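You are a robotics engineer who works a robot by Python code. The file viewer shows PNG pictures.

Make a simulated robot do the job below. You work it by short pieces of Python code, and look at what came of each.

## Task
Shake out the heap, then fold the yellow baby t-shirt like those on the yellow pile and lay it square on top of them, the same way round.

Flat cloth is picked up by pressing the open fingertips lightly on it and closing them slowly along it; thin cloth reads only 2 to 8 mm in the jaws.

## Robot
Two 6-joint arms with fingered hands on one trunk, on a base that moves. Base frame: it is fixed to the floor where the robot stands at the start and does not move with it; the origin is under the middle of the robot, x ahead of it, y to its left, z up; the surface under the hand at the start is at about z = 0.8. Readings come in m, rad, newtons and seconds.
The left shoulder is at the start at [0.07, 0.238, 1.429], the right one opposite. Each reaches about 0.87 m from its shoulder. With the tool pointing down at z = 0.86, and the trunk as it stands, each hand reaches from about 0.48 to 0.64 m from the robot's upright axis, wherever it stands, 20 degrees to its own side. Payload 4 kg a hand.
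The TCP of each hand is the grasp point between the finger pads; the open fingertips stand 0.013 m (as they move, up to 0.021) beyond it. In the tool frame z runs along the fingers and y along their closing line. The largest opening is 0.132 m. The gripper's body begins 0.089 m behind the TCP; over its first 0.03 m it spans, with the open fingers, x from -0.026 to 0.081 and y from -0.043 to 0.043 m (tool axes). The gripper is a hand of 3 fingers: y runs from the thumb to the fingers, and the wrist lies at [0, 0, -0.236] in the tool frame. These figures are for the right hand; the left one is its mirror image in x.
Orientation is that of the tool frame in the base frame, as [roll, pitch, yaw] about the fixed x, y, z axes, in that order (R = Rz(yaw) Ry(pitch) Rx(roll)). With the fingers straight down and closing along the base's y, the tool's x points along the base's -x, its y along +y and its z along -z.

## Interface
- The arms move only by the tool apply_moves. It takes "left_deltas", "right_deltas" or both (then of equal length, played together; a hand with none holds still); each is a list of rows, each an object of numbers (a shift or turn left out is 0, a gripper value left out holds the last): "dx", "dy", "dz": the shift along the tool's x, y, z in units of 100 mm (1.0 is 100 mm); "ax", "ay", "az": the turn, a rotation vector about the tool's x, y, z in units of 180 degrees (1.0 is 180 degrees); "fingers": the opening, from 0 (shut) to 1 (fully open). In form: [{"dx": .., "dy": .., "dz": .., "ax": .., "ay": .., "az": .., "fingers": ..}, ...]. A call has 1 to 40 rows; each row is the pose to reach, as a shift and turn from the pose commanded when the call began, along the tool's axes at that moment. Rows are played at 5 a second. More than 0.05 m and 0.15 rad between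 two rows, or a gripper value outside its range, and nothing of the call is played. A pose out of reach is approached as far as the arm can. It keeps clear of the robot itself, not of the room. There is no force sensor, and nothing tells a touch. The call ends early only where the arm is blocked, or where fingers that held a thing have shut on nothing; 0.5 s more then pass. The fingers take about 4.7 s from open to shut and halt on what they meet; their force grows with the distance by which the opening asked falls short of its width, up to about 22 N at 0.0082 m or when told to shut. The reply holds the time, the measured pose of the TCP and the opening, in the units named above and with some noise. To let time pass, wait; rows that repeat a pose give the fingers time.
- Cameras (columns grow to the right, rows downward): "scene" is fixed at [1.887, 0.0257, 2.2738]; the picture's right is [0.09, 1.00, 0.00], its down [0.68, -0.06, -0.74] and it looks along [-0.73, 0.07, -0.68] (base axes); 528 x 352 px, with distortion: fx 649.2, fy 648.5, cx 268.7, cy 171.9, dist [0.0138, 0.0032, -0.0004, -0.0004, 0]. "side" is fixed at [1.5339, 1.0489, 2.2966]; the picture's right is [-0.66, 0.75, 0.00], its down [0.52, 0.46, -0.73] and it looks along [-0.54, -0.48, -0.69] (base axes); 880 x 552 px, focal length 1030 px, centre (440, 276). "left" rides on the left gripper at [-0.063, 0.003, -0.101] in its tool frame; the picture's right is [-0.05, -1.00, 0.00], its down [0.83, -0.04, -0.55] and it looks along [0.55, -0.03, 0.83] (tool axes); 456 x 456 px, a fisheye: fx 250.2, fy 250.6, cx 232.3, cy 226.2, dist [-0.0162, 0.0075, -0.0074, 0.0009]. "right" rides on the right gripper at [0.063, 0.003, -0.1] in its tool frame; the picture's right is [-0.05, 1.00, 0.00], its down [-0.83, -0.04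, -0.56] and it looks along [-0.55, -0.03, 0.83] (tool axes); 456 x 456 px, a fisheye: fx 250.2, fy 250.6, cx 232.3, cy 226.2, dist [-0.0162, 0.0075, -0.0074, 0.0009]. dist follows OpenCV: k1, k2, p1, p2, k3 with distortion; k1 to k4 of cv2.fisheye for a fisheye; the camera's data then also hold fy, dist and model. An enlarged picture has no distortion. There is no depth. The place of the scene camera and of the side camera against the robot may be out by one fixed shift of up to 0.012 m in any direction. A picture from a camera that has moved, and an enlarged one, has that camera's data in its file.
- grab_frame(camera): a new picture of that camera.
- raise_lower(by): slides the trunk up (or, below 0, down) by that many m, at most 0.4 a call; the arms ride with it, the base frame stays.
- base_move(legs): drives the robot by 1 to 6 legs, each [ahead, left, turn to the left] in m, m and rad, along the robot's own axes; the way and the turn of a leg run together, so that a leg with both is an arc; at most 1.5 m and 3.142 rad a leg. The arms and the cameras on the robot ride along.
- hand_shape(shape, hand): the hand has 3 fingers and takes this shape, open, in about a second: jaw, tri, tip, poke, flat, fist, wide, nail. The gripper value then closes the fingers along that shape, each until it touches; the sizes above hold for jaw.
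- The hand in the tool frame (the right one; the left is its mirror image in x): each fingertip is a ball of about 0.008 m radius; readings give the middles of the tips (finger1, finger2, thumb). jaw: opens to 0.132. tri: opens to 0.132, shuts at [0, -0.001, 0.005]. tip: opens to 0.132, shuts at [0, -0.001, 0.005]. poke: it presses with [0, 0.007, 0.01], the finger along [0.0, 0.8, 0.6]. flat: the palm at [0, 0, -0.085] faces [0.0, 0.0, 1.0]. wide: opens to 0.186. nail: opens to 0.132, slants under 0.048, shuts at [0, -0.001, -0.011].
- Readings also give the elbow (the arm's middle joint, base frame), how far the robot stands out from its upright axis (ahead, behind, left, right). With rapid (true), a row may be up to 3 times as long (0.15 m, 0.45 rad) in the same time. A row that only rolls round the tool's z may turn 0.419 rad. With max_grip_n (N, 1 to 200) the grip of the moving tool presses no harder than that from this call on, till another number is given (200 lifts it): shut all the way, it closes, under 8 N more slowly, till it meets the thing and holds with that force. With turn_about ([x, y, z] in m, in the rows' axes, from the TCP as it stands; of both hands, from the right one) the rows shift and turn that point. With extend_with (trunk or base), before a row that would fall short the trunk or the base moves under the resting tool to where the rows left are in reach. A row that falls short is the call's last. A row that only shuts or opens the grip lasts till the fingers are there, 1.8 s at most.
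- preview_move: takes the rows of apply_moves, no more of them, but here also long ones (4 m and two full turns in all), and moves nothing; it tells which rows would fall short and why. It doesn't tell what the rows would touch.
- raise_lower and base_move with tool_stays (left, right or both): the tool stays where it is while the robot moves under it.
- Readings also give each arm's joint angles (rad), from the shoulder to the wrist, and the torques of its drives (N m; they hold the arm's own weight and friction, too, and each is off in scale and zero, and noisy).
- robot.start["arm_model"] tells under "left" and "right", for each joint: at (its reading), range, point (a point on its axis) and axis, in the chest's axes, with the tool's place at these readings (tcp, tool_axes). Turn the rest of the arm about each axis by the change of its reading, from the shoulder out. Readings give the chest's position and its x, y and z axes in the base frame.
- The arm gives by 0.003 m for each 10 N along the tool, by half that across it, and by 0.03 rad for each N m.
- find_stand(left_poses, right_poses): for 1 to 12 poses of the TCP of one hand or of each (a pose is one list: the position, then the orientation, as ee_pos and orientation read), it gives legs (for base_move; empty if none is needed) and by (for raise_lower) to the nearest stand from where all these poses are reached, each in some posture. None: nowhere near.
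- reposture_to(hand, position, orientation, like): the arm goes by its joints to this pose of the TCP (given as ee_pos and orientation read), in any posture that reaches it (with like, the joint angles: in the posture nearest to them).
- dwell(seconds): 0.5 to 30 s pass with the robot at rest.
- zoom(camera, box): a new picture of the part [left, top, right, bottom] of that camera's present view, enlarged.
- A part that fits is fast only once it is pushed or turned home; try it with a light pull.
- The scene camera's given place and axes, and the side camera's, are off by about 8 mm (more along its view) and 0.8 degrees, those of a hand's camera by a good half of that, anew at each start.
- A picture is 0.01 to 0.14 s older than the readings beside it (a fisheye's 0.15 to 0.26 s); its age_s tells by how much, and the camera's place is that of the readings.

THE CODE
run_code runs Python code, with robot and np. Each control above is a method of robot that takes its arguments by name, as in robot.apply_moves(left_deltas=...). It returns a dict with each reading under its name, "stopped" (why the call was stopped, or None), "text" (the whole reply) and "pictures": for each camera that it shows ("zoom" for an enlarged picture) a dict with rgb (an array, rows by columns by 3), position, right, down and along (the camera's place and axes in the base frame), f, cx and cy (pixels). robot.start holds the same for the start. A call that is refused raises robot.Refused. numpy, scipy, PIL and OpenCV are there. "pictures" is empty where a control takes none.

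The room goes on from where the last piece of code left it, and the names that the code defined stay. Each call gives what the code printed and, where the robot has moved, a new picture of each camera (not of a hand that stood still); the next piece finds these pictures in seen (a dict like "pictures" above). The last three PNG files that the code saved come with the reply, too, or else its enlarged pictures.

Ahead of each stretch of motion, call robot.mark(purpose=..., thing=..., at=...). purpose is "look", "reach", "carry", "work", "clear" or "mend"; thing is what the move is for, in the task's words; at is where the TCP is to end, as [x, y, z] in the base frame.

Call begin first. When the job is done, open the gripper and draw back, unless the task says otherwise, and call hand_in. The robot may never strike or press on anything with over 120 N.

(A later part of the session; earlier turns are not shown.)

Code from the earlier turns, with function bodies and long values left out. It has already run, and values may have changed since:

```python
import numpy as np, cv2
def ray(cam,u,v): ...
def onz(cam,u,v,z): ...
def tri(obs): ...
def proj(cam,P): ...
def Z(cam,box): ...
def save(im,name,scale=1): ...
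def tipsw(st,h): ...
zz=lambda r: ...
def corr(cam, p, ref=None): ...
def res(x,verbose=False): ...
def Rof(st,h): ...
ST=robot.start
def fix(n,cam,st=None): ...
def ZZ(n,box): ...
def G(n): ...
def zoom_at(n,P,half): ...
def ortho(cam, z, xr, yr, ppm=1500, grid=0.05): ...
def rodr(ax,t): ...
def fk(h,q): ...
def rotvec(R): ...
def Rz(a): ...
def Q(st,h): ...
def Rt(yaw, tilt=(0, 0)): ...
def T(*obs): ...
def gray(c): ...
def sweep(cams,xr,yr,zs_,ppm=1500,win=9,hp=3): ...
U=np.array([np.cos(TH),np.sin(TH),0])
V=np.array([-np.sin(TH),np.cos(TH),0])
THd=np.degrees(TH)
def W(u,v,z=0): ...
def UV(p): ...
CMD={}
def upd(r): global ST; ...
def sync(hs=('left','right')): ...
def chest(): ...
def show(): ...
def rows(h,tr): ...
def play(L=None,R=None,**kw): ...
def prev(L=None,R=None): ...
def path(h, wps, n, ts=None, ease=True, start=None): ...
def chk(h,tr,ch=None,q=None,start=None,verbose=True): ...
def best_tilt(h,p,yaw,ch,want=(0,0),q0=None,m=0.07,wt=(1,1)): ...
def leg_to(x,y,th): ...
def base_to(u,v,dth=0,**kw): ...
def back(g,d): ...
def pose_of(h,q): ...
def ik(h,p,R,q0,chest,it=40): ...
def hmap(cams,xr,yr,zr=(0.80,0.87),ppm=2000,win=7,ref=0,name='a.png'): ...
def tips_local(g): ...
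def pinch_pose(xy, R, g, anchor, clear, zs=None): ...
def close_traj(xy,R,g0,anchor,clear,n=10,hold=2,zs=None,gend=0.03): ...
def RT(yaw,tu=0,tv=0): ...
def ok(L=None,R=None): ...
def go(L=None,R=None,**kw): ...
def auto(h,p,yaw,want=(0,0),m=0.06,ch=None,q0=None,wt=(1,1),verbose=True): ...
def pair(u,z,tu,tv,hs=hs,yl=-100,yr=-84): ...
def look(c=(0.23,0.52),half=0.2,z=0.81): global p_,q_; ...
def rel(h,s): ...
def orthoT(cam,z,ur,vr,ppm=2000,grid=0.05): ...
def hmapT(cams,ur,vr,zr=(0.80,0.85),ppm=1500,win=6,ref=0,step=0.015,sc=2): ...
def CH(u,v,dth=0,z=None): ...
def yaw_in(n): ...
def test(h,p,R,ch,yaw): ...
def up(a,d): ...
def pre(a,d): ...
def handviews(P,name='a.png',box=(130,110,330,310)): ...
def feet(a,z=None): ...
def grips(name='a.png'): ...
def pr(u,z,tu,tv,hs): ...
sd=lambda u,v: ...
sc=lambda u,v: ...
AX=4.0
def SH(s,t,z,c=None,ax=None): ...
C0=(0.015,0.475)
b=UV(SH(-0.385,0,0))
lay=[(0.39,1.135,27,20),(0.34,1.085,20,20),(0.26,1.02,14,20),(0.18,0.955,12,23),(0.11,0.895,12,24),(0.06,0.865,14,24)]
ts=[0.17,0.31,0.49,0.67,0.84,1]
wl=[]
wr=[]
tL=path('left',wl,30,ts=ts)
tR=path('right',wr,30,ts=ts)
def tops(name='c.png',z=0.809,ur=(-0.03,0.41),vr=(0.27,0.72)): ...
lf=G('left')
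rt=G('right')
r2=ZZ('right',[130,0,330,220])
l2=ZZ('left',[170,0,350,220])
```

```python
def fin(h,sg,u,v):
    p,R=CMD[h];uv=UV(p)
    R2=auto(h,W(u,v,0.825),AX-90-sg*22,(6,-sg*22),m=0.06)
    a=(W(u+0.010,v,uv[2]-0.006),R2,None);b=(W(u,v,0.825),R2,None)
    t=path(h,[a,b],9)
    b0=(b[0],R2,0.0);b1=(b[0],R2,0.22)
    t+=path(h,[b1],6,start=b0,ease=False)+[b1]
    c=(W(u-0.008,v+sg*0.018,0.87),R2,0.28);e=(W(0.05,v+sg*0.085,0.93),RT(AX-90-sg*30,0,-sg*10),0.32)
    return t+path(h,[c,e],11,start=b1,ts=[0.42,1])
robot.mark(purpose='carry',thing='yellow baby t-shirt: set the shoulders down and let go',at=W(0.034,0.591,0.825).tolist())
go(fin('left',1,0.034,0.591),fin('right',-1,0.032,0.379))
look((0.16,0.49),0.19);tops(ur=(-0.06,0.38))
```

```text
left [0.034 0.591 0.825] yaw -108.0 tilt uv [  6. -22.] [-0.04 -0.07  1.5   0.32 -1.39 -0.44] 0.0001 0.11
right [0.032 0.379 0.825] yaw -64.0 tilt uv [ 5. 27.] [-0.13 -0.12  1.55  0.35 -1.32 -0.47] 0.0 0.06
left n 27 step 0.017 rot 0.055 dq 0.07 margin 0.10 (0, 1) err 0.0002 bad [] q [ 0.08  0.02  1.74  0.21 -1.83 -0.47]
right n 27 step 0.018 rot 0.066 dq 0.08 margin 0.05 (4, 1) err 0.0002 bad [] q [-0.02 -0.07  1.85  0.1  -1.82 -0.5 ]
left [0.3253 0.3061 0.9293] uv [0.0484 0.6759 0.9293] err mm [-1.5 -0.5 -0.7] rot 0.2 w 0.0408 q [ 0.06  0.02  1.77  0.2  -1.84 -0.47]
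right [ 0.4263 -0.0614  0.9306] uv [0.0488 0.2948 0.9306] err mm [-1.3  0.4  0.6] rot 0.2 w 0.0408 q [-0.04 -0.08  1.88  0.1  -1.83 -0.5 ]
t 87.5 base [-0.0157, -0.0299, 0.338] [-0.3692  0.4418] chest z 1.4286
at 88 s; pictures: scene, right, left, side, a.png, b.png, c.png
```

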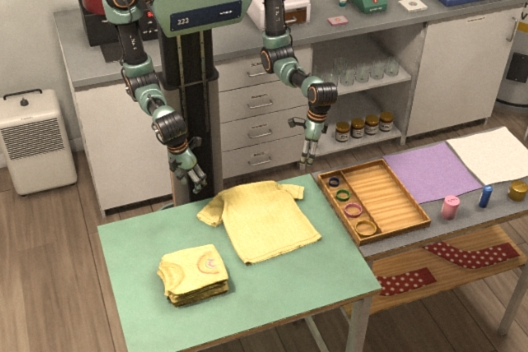

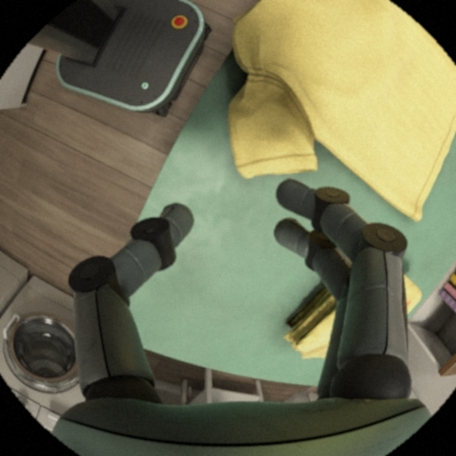

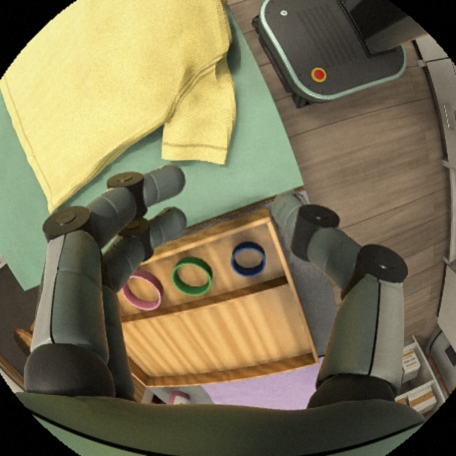

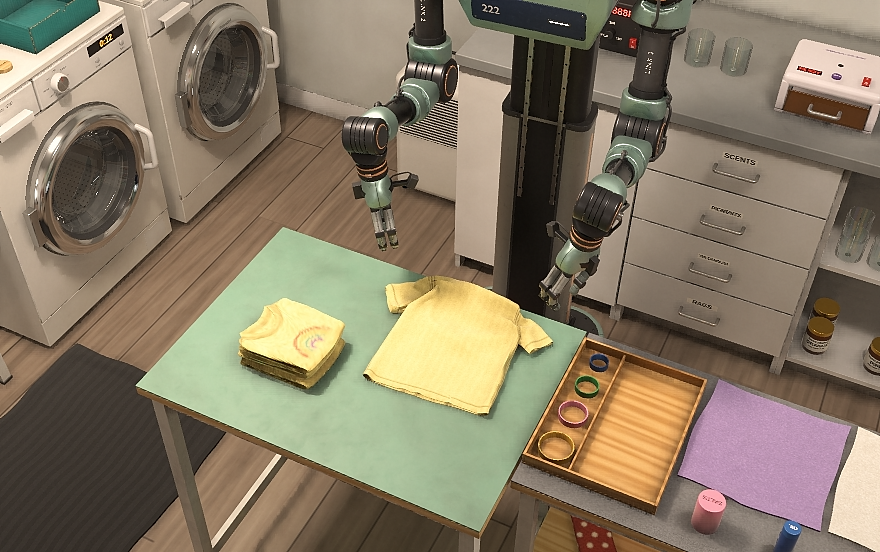

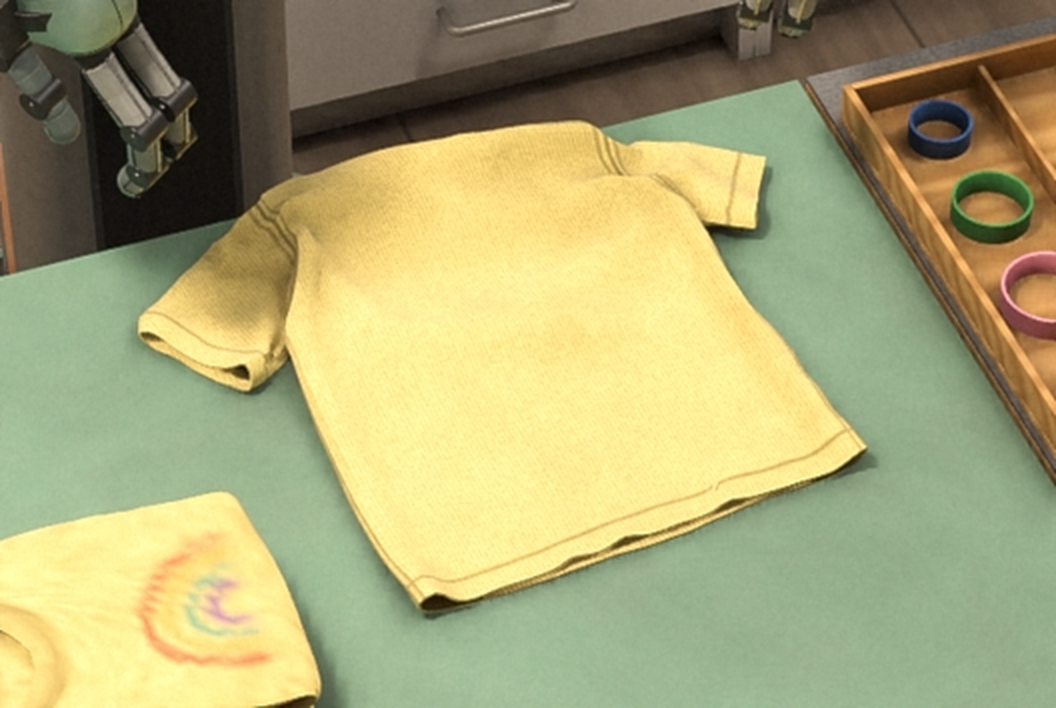

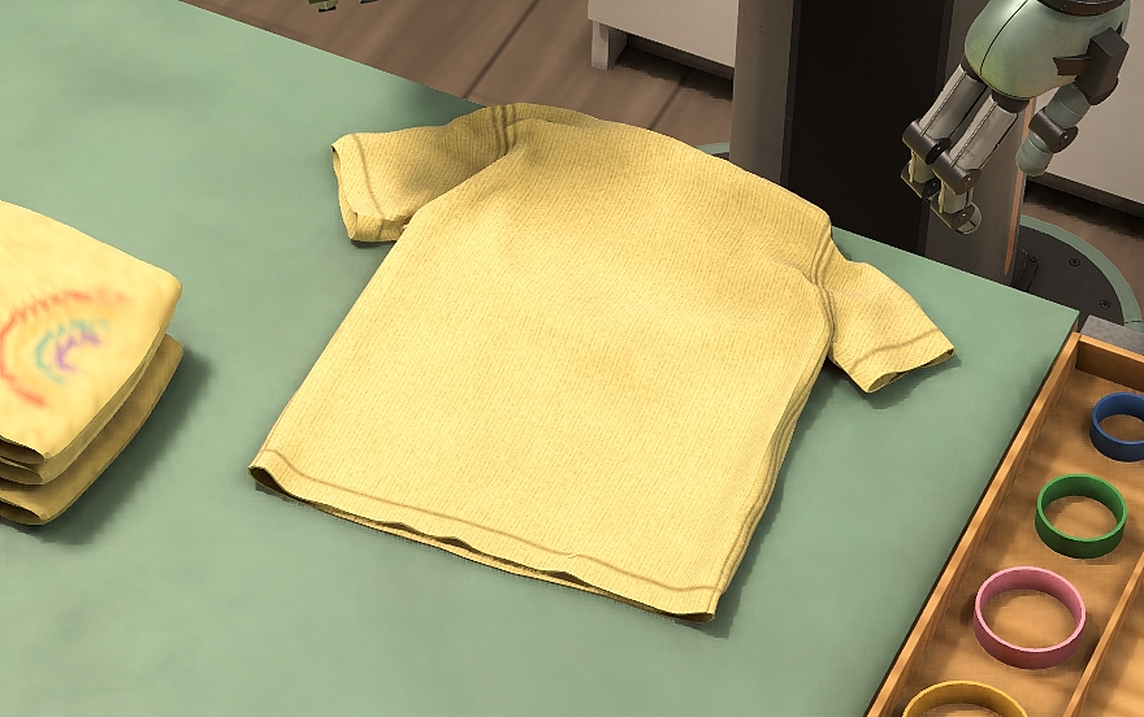

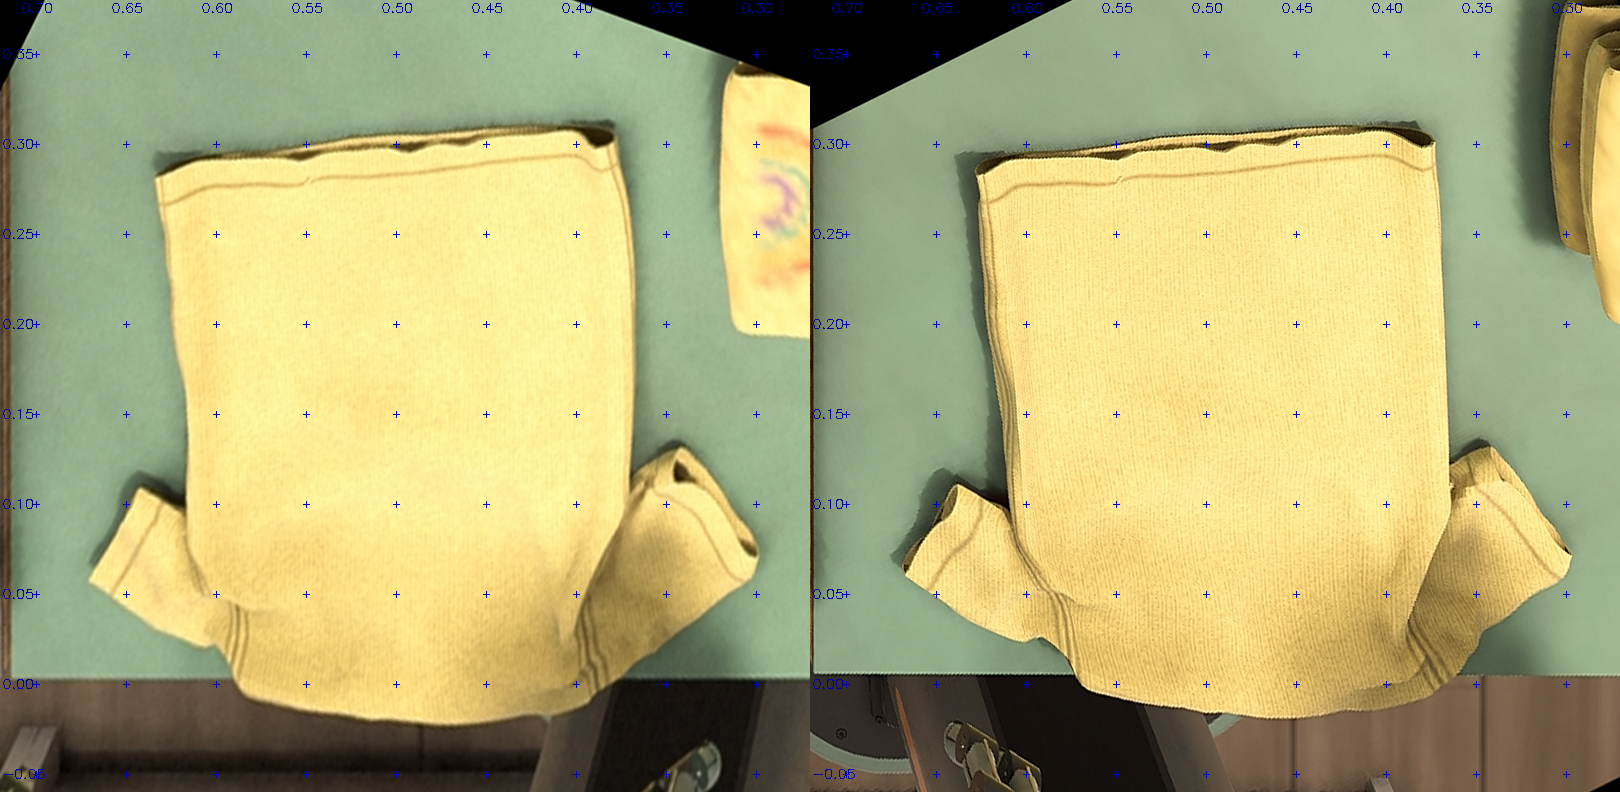

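```python
r2=ZZ('right',[190,0,330,130]);l2=ZZ('left',[150,0,280,130]);save(np.hstack([r2['rgb'],l2['rgb']]),'a.png',1.8)
s2=zoom_at('side',W(0.04,0.48,0.815),0.09);c2=zoom_at('scene',W(0.04,0.48,0.815),0.12)
save(hmapT([s2,c2],(-0.04,0.15),(0.28,0.69),step=0.015,ppm=1800),'b.png')
save(s2['rgb'],'c.png',1.5)
```

```text
at 88 s; pictures: a.png, b.png, c.png
```

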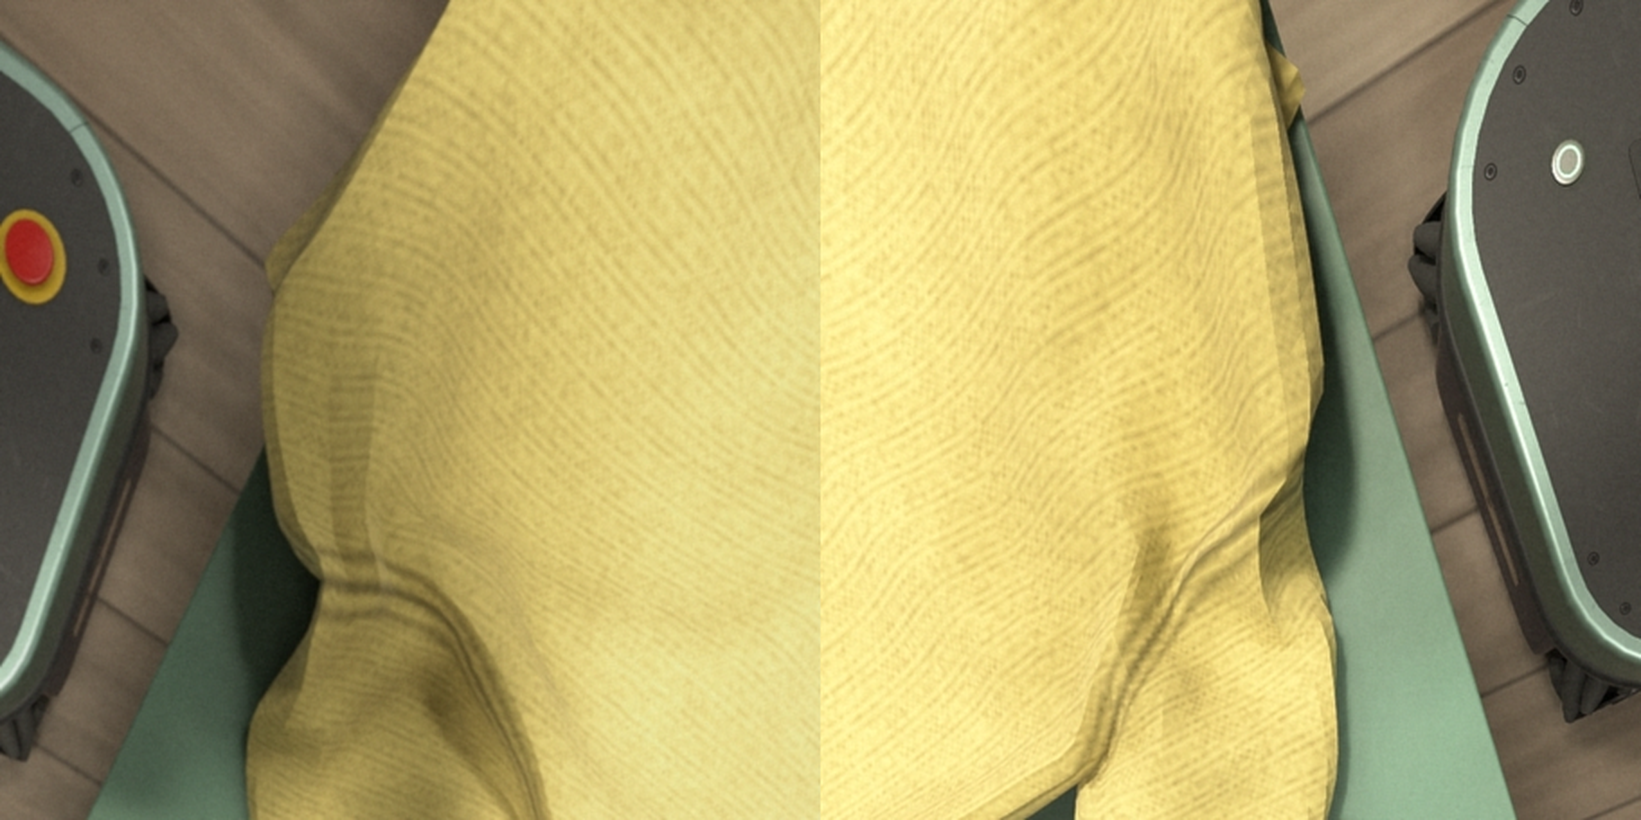

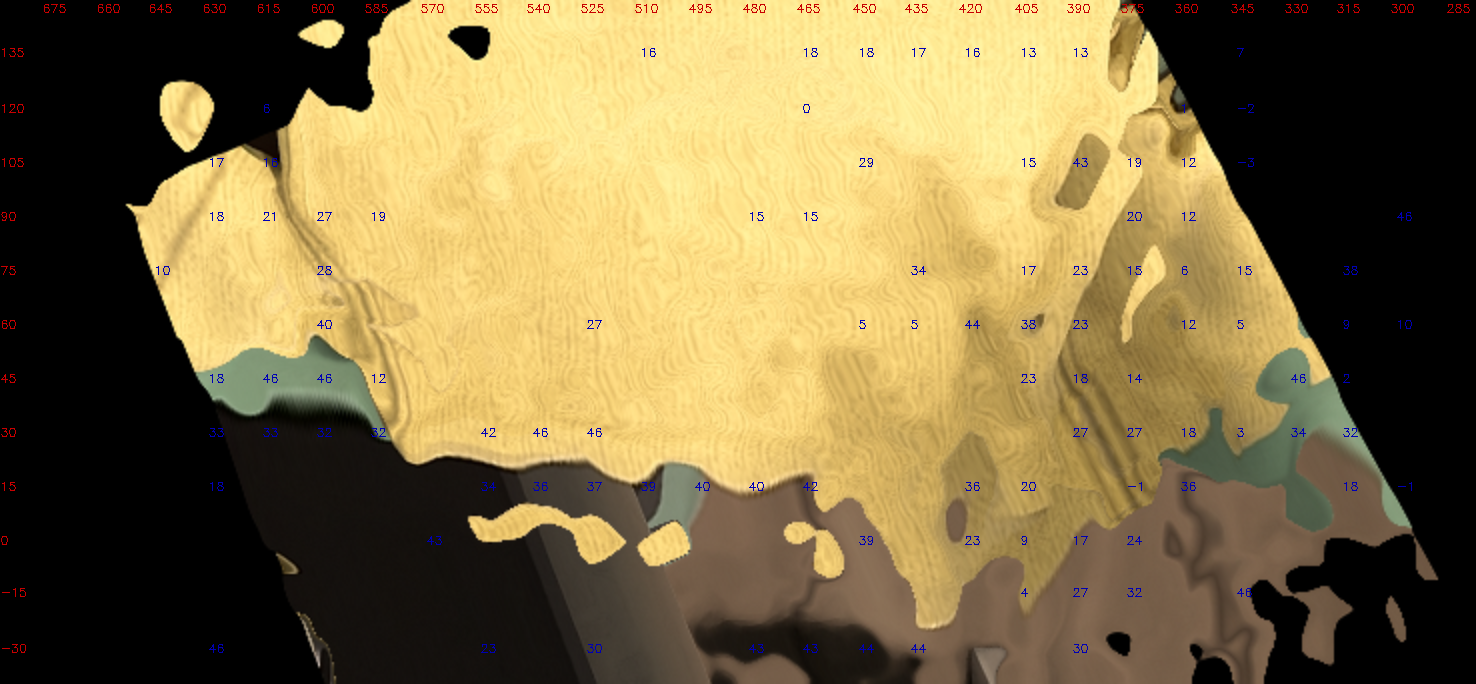

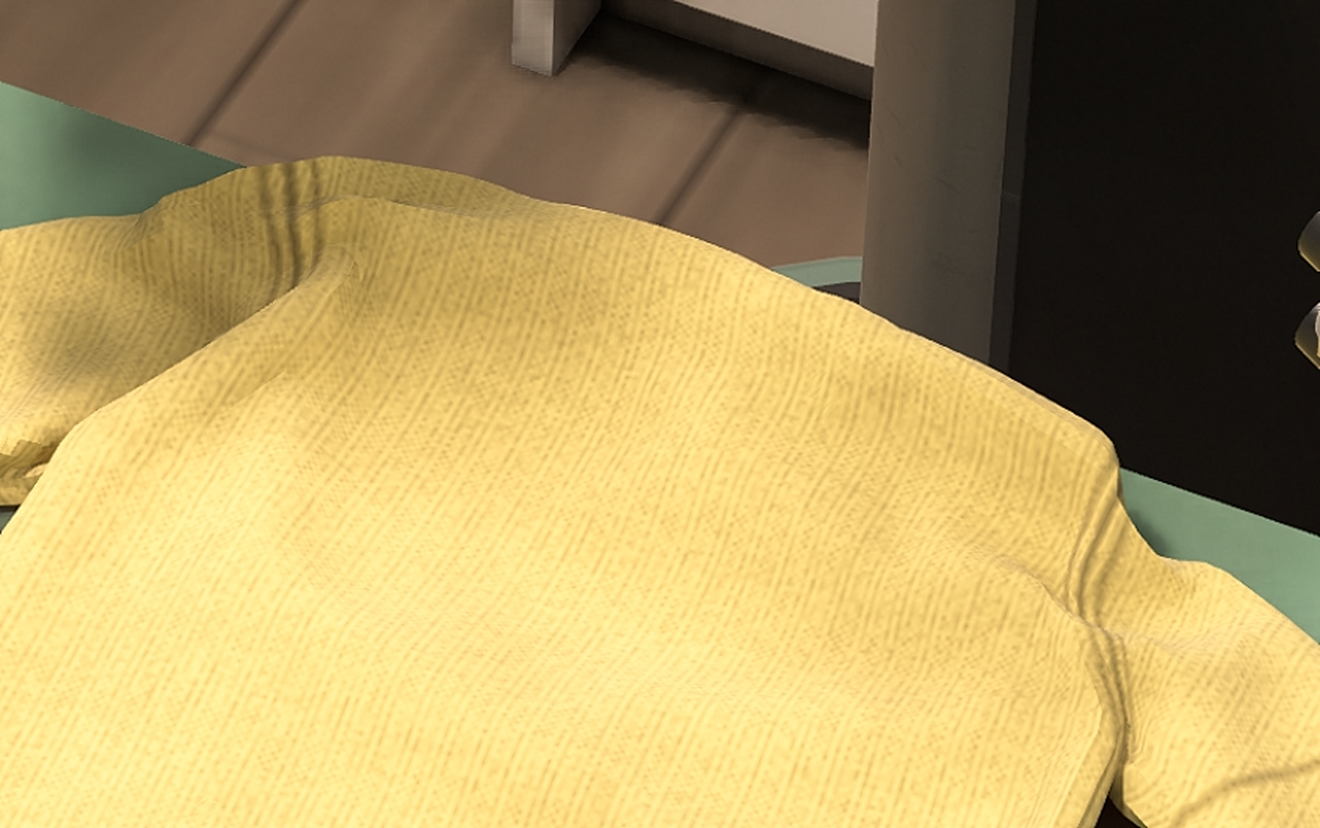

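```python
LEGS=[(0.005,0.04,0.005,0.04),(0.005,0.04,0.675,0.712),(0.005,0.04,0.735,0.77),(0.04,0.5,0.005,0.04),(0.04,0.5,0.675,0.77),(0.02,0.4,0.77,1.5),(-1.2,-0.76,0.0,1.5)]
def clear(u,v,dth):
    Rm=Rz(np.radians(dth))[:2,:2];best=9
    for a,b,c,d in LEGS:
        P=np.array([[x,y] for x in np.linspace(a,b,25) for y in np.linspace(c,d,40)]);L=np.abs((P-[u,v])@Rm)
        r=0.04;dd=np.linalg.norm(np.maximum(L-[0.24-r,0.215-r],0),axis=1)-r;best=min(best,dd.min())
    return best
def tilt_need(h,p,yaw,ch,m=0.05,want=(0,0)):
    q0=np.array([0.4,0,1.2,0,-1.6,0.]);y=yaw+THd-np.degrees(ch[3]);q0[5]=np.radians(y+90)*(1 if h=='left' else -1)
    t,q,e,mar=best_tilt(h,p,THd+yaw,ch,tuple((want[0]*U+want[1]*V)[:2]),q0,m);return np.round([t@U[:2],t@V[:2]]),mar,e
gs=(0.115,0.655);gh=(0.30,0.617)
for dth in(26,34,40):
  for cz in(1.42,1.36):
    for xr,yr in[(0.60,-0.02),(0.60,0.01),(0.63,-0.01)]:
        b=np.array(gh)-Rz(np.radians(dth))[:2,:2]@[xr,yr];ch=CH(b[0],b[1],dth,cz)
        print(dth,cz,np.round(b,3),'clr %.3f'%clear(*b,dth),'L',tilt_need('left',W(*gs,0.816),-150,ch)[0],'R',tilt_need('right',W(*gh,0.816),4,ch)[0])
```

```text
26 1.42 [-0.248  0.372] clr 0.120 L [  5. -20.] R [ 4. 20.]
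26 1.42 [-0.235  0.345] clr 0.121 L [  5. -13.] R [ 3. 29.]
26 1.42 [-0.271  0.35 ] clr 0.150 L [  4. -17.] R [12. 29.]
26 1.36 [-0.248  0.372] clr 0.120 L [  8. -22.] R [-2. 10.]
26 1.36 [-0.235  0.345] clr 0.121 L [  5. -15.] R [-5. 18.]
26 1.36 [-0.271  0.35 ] clr 0.150 L [  4. -19.] R [ 4. 17.]
34 1.42 [-0.209  0.298] clr 0.118 L [  6. -14.] R [ 1. 19.]
34 1.42 [-0.192  0.273] clr 0.088 L [ 3. -8.] R [-1. 29.]
34 1.42 [-0.228  0.273] clr 0.108 L [ -3. -10.] R [ 8. 30.]
34 1.36 [-0.209  0.298] clr 0.118 L [  7. -16.] R [-5. 10.]
34 1.36 [-0.192  0.273] clr 0.088 L [  5. -10.] R [-8. 17.]
34 1.36 [-0.228  0.273] clr 0.108 L [ -1. -13.] R [ 1. 16.]
40 1.42 [-0.172  0.247] clr 0.057 L [  4. -11.] R [-1. 20.]
40 1.42 [-0.153  0.224] clr 0.027 L [ 2. -4.] R [-5. 28.]
40 1.42 [-0.189  0.22 ] clr 0.047 L [-0. -5.] R [ 5. 31.]
40 1.36 [-0.172  0.247] clr 0.057 L [  6. -12.] R [-5.  9.]
40 1.36 [-0.153  0.224] clr 0.027 L [ 4. -6.] R [-9. 16.]
40 1.36 [-0.189  0.22 ] clr 0.047 L [ 1. -9.] R [-1. 17.]
at 88 s; pictures: none, as the robot has not moved
```

```python
robot.mark(purpose='mend',thing='yellow baby t-shirt: take the hem to unroll the tucked collar',at=W(0.30,0.50,0.815).tolist())
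base_to(-0.24,0.29,32);show()
ch=chest();chl=(ch[0],ch[1],1.34,ch[3])
Rh=auto('right',W(0.30,0.50,0.815),4-90,(0,0),0.06,chl,q0=np.array([0.6,-0.2,1,0,-1.6,0.4]))
xyH=W(0.312,0.50)[:2];g0=0.22
aR=pinch_pose(xyH,Rh,g0,'f',-0.004)
Rl=auto('left',W(0.09,0.675,0.89),-150,(0,-10),0.06,chl,q0=np.array([0.4,0,1.2,0,-1.6,-1.5]))
dz=ST['chest position'][2]-1.34
pR=up(aR,0.04+dz);pL=(W(0.09,0.675,0.89+dz),Rl,0.3)
tR=path('right',[pR],11);tL=path('left',[pL],11);ok(tL,tR)
```

```text
left [0.2962 0.3149 0.93  ] uv [0.0226 0.6921 0.93  ] err mm [0. 0. 0.] rot 0.0 w 0.0408 q [ 0.07  0.02  1.77  0.2  -1.84 -0.47]
right [0.5555 0.0352 0.9299] uv [0.1989 0.3538 0.9299] err mm [0. 0. 0.] rot 0.0 w 0.0408 q [-0.03 -0.08  1.88  0.1  -1.82 -0.5 ]
t 89.8 base [0.153, -0.1412, 0.82] [-0.2359  0.2899] chest z 1.4286
right [0.3   0.5   0.815] yaw -86 tilt uv [-6.  1.] [ 0.65 -0.21  0.82 -0.1  -1.55  0.63] 0.0 0.06
left [0.09  0.675 0.89 ] yaw -150 tilt uv [  4. -11.] [ 0.27 -0.12  1.65  0.09 -1.95 -1.53] 0.0 0.06
left n 11 step 0.010 rot 0.125 dq 0.12 margin 0.06 (10, 1) err 0.0002 bad [] q [ 0.27 -0.12  1.65  0.09 -1.94 -1.53]
right n 11 step 0.020 rot 0.119 dq 0.13 margin -0.05 (6, 1) err 0.0000 bad [4, 5, 6, 7, 8, 9] q [ 0.58 -0.24  1.04 -0.13 -1.72  0.61]
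right hand would fall short: row 5, 6, 7, 8, 9, 10, 11 (row 5: the arm would meet the robot's body; short by 0.009 m and 0.052 rad; another posture of the arm reaches the last pose; with extend_with the robot looks for a place from which the rows are in reach)
left fingertips at the last pose, as now bent (base frame): [[0.376, 0.288, 0.98], [0.393, 0.304, 0.98], [0.343, 0.336, 0.969]]
right fingertips at the last pose, as now bent (base frame): [[0.627, 0.219, 0.937], [0.635, 0.197, 0.936], [0.576, 0.189, 0.944]]
at 90 s; pictures: scene, right, left, side
```

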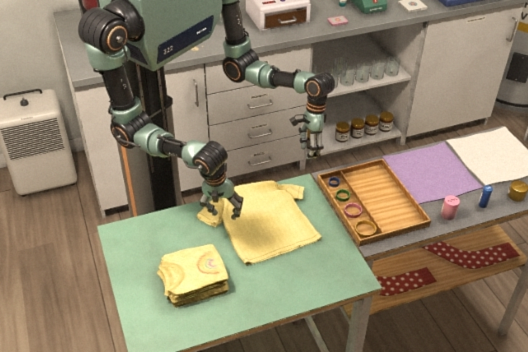

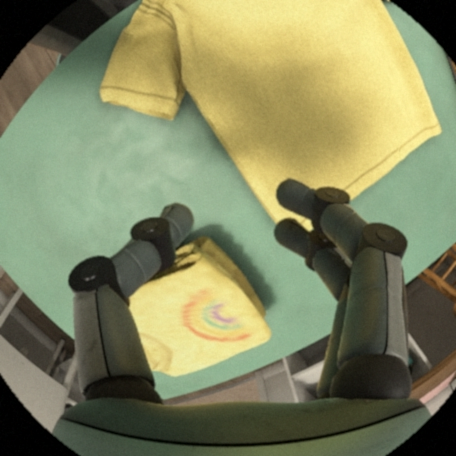

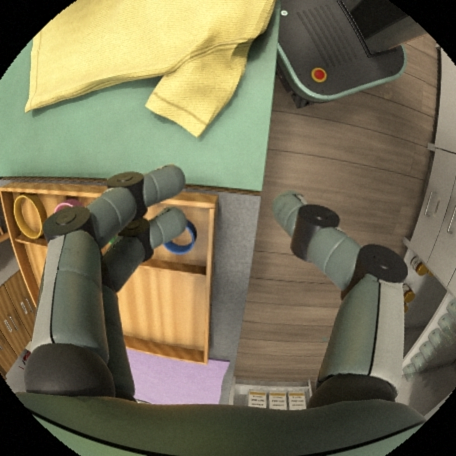

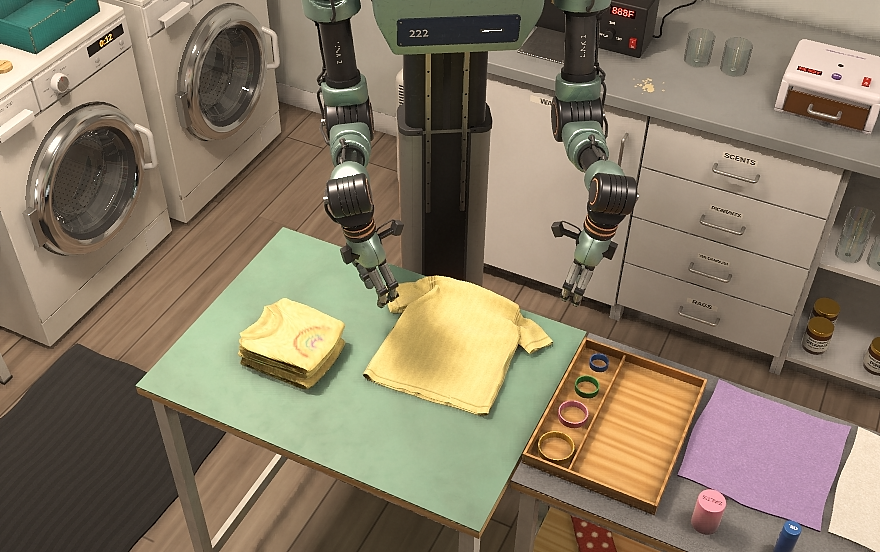

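```python
Rh=RT(4-90,-6,5);aR=pinch_pose(xyH,Rh,g0,'f',-0.004);pR=up(aR,0.035+dz)
tR=path('right',[(W(0.275,0.42,0.935),RT(-60,-6,8),0.25),pR],12);tL=path('left',[pL],12)
if go(tL,tR):
    upd(robot.raise_lower(by=-dz));sync();show()
    handviews({'right':feet(aR)})
    save(ZZ('left',[20,0,260,200])['rgb'],'b.png',2)
```

```text
left n 12 step 0.009 rot 0.114 dq 0.11 margin 0.06 (11, 1) err 0.0001 bad [] q [ 0.27 -0.12  1.65  0.09 -1.94 -1.53]
right n 12 step 0.020 rot 0.118 dq 0.12 margin 0.02 (11, 1) err 0.0000 bad [] q [ 0.53 -0.22  1.11 -0.05 -1.69  0.59]
left [0.364  0.3164 0.9789] uv [0.0884 0.6756 0.9789] err mm [-1.7  0.2  0.3] rot 0.3 w 0.0392 q [ 0.26 -0.12  1.68  0.09 -1.96 -1.53]
right [0.6049 0.1989 0.9395] uv [0.2898 0.4987 0.9395] err mm [-0.6  0.7  0.1] rot 0.3 w 0.0288 q [ 0.52 -0.22  1.14 -0.06 -1.7   0.58]
t 93.3 base [0.1531, -0.1413, 0.82] [-0.2358  0.2898] chest z 1.4286
left [0.3637 0.3165 0.8914] uv [0.0882 0.6758 0.8914] err mm [0. 0. 0.] rot 0.0 w 0.0392 q [ 0.26 -0.12  1.68  0.09 -1.96 -1.53]
right [0.6038 0.1984 0.8519] uv [0.2886 0.4985 0.8519] err mm [0. 0. 0.] rot 0.0 w 0.0288 q [ 0.52 -0.22  1.15 -0.07 -1.7   0.58]
t 95.0 base [0.1531, -0.1413, 0.82] [-0.2358  0.2898] chest z 1.3403
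at 95 s; pictures: scene, right, left, side, a.png, b.png
```

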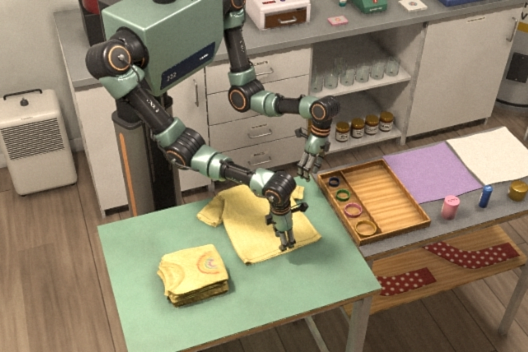

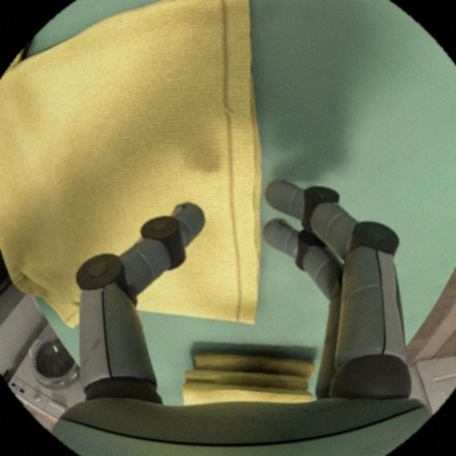

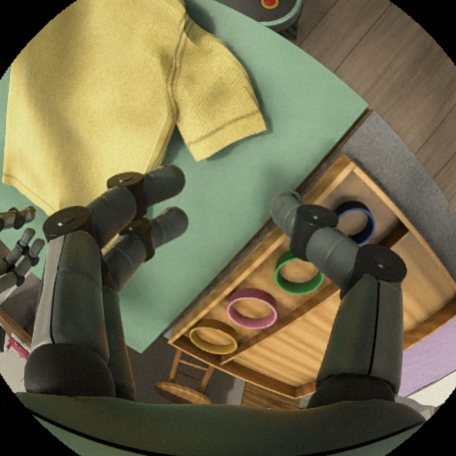

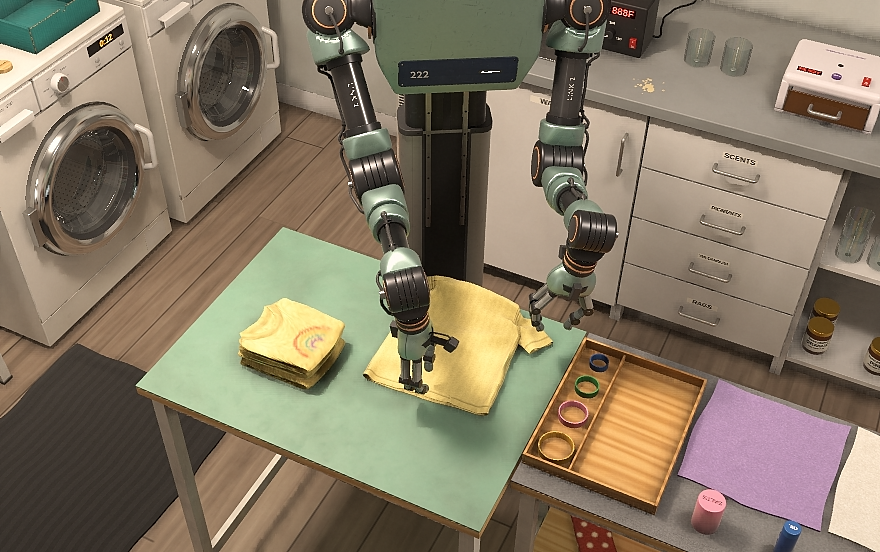

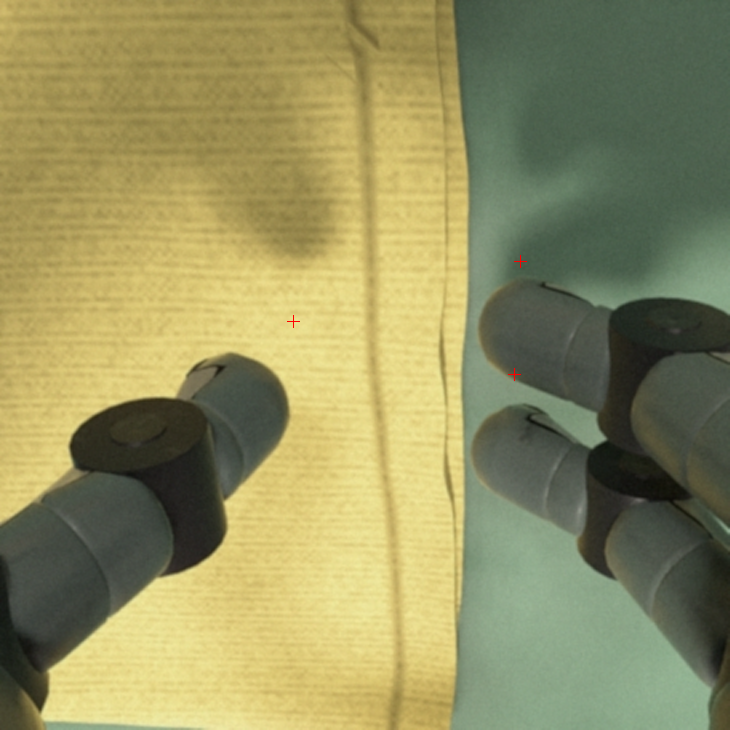

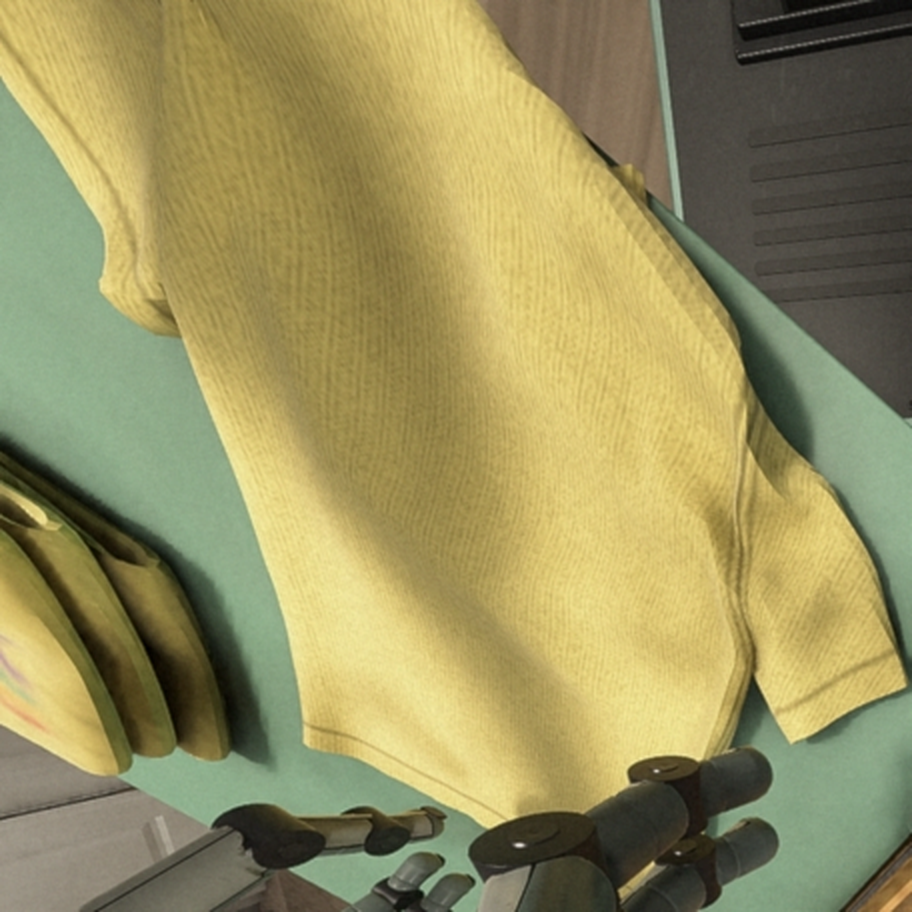

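```python
Rh=RT(4-90,-4,4);xyH=W(0.309,0.50)[:2]
aR=pinch_pose(xyH,Rh,g0,'f',-0.0045)
tR=path('right',[aR],6)+close_traj(xyH,Rh,g0,'f',-0.0045,n=9)
if go(None,tR):
    print(ST['right_fingertips'],tipsw(ST,'right')[:,2])
    if ST['right_width']>0.001:
        robot.mark(purpose='mend',thing='yellow baby t-shirt: draw it away to unroll the tucked collar',at=W(0.345,0.503,0.82).tolist())
        p0=CMD['right'][0]
        go(None,path('right',[(p0+0.012*U+[0,0,0.006],Rh,None),(p0+0.045*U+0.003*V+[0,0,0.008],RT(-86,0,4),None)],9,ts=[0.35,1]))
look((0.16,0.49),0.19);save(ZZ('right',[150,110,330,290])['rgb'],'c.png',1.5)
```

```text
right n 17 step 0.008 rot 0.007 dq 0.03 margin 0.01 (5, 1) err 0.0002 bad [] q [ 0.56 -0.2   0.95 -0.08 -1.54  0.6 ]
left [0.3637 0.3166 0.8907] uv [0.0882 0.6759 0.8907] err mm [ 0.   0.1 -0.7] rot 0.0 w 0.0392 q [ 0.26 -0.12  1.68  0.09 -1.96 -1.53]
right [0.6148 0.2019 0.8139] uv [0.3001 0.499  0.8139] err mm [0.7 0.2 0.4] rot 0.2 w 0.0044 q [ 0.56 -0.21  0.97 -0.08 -1.55  0.6 ]
t 98.9 base [0.1531, -0.1413, 0.82] [-0.2358  0.2898] chest z 1.3403
[[0.0118, 0.0052, 0.0033], [-0.0117, 0.0062, 0.0033], [0.0001, -0.0054, 0.0011]] [0.8112 0.8093 0.8132]
right n 9 step 0.007 rot 0.015 dq 0.02 margin 0.05 (0, 1) err 0.0001 bad [] q [ 0.67 -0.17  0.81 -0.08 -1.45  0.6 ]
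left [0.3638 0.3166 0.8906] uv [0.0883 0.6759 0.8906] err mm [ 0.1  0.1 -0.8] rot 0.0 w 0.0392 q [ 0.26 -0.12  1.68  0.09 -1.96 -1.53]
right [0.6572 0.216  0.821 ] uv [0.3447 0.5014 0.821 ] err mm [ 0.5 -0.4 -0.5] rot 0.3 w 0.004 q [ 0.66 -0.17  0.83 -0.08 -1.46  0.59]
t 101.7 base [0.1531, -0.1413, 0.82] [-0.2358  0.2898] chest z 1.3403
at 102 s; pictures: scene, right, side, a.png, b.png, c.png
```

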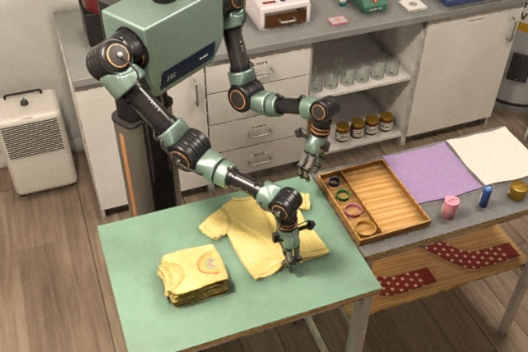

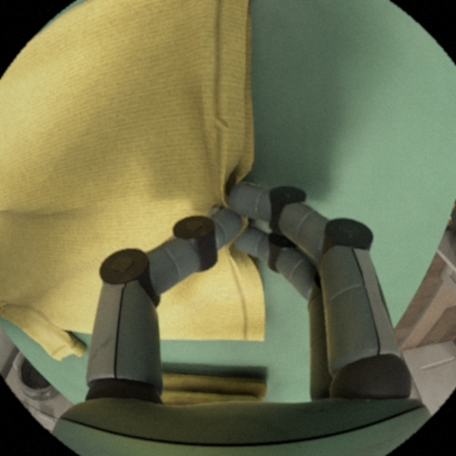

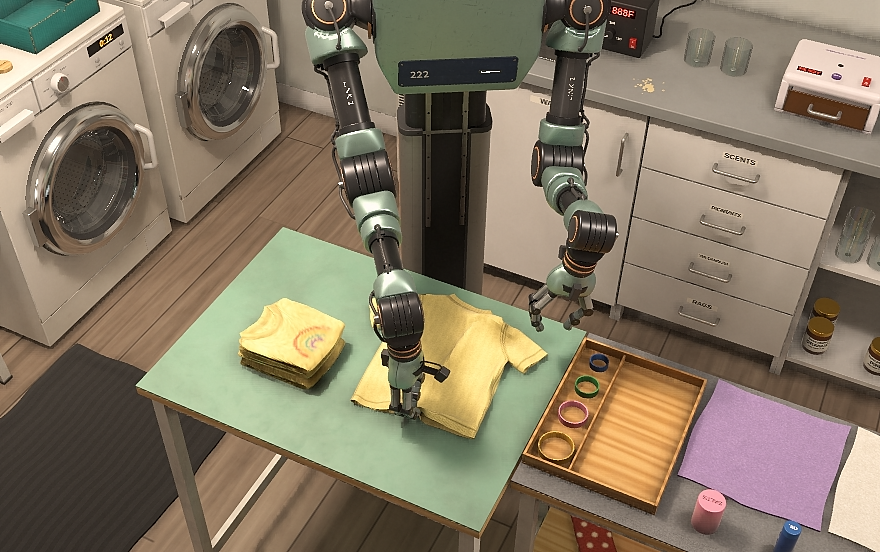

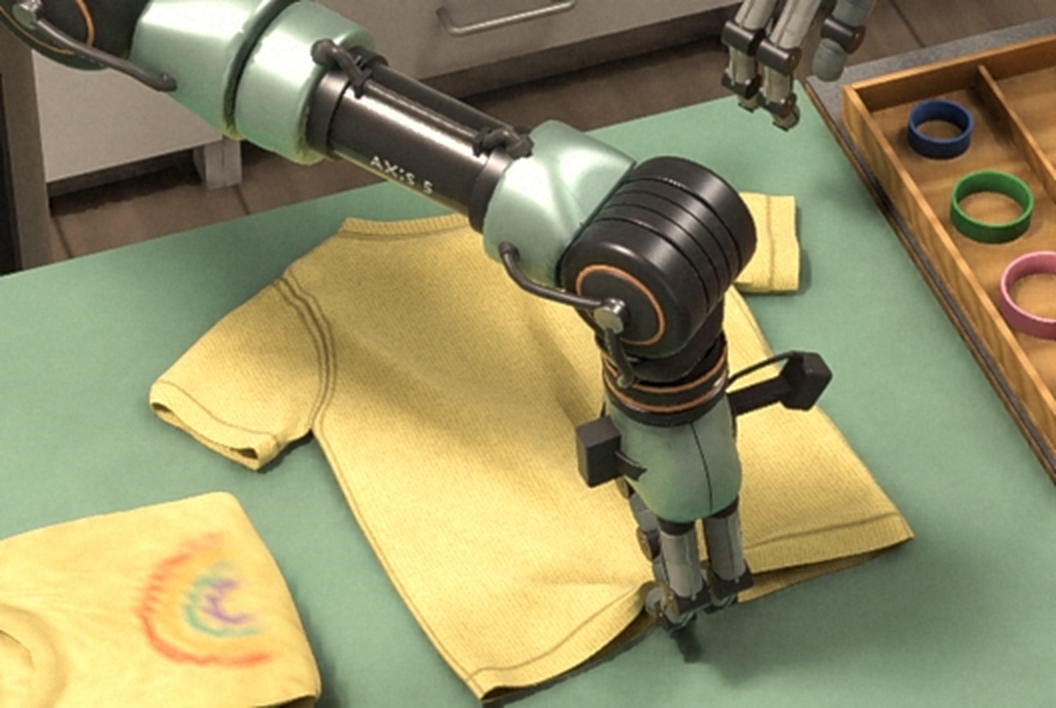

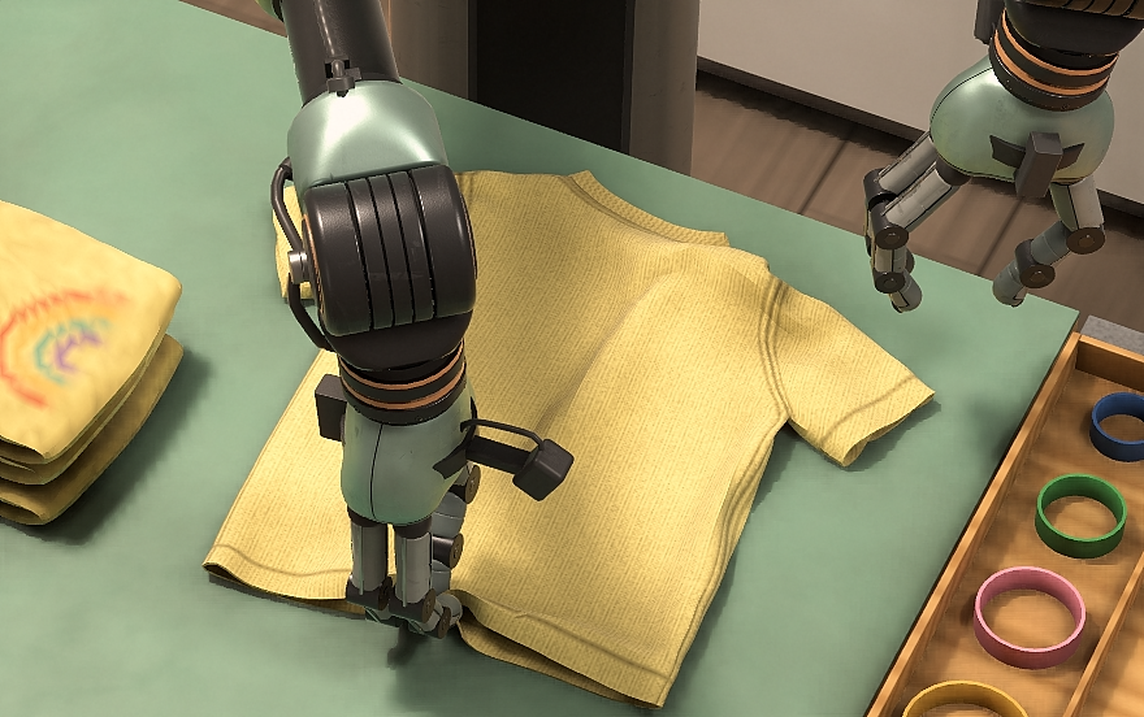

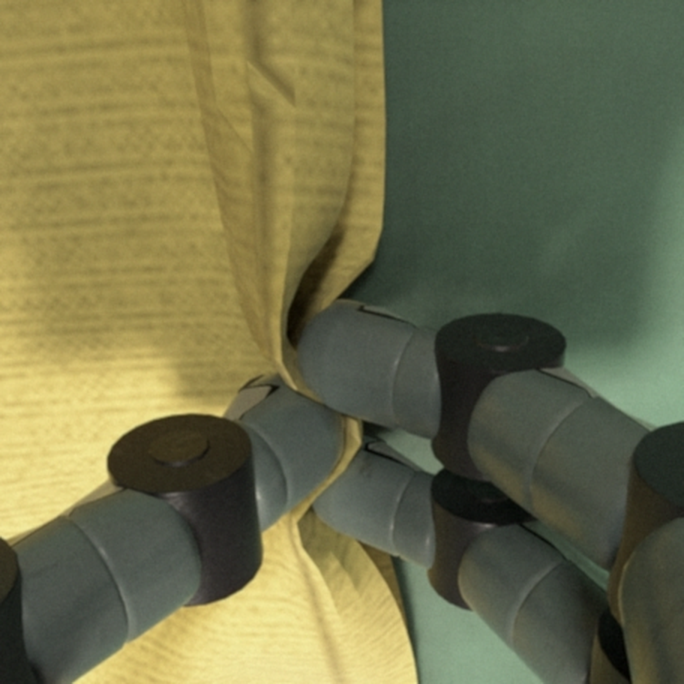

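```python
l2=ZZ('left',[110,0,290,180]);save(l2['rgb'],'a.png',2)
s2=zoom_at('side',W(0.06,0.54,0.815),0.07);save(s2['rgb'],'b.png',1.3)
save(hmapT([s2,l2],(-0.01,0.18),(0.42,0.69),step=0.012,ppm=2200,win=8),'c.png')
```

```text
at 102 s; pictures: a.png, b.png, c.png
```

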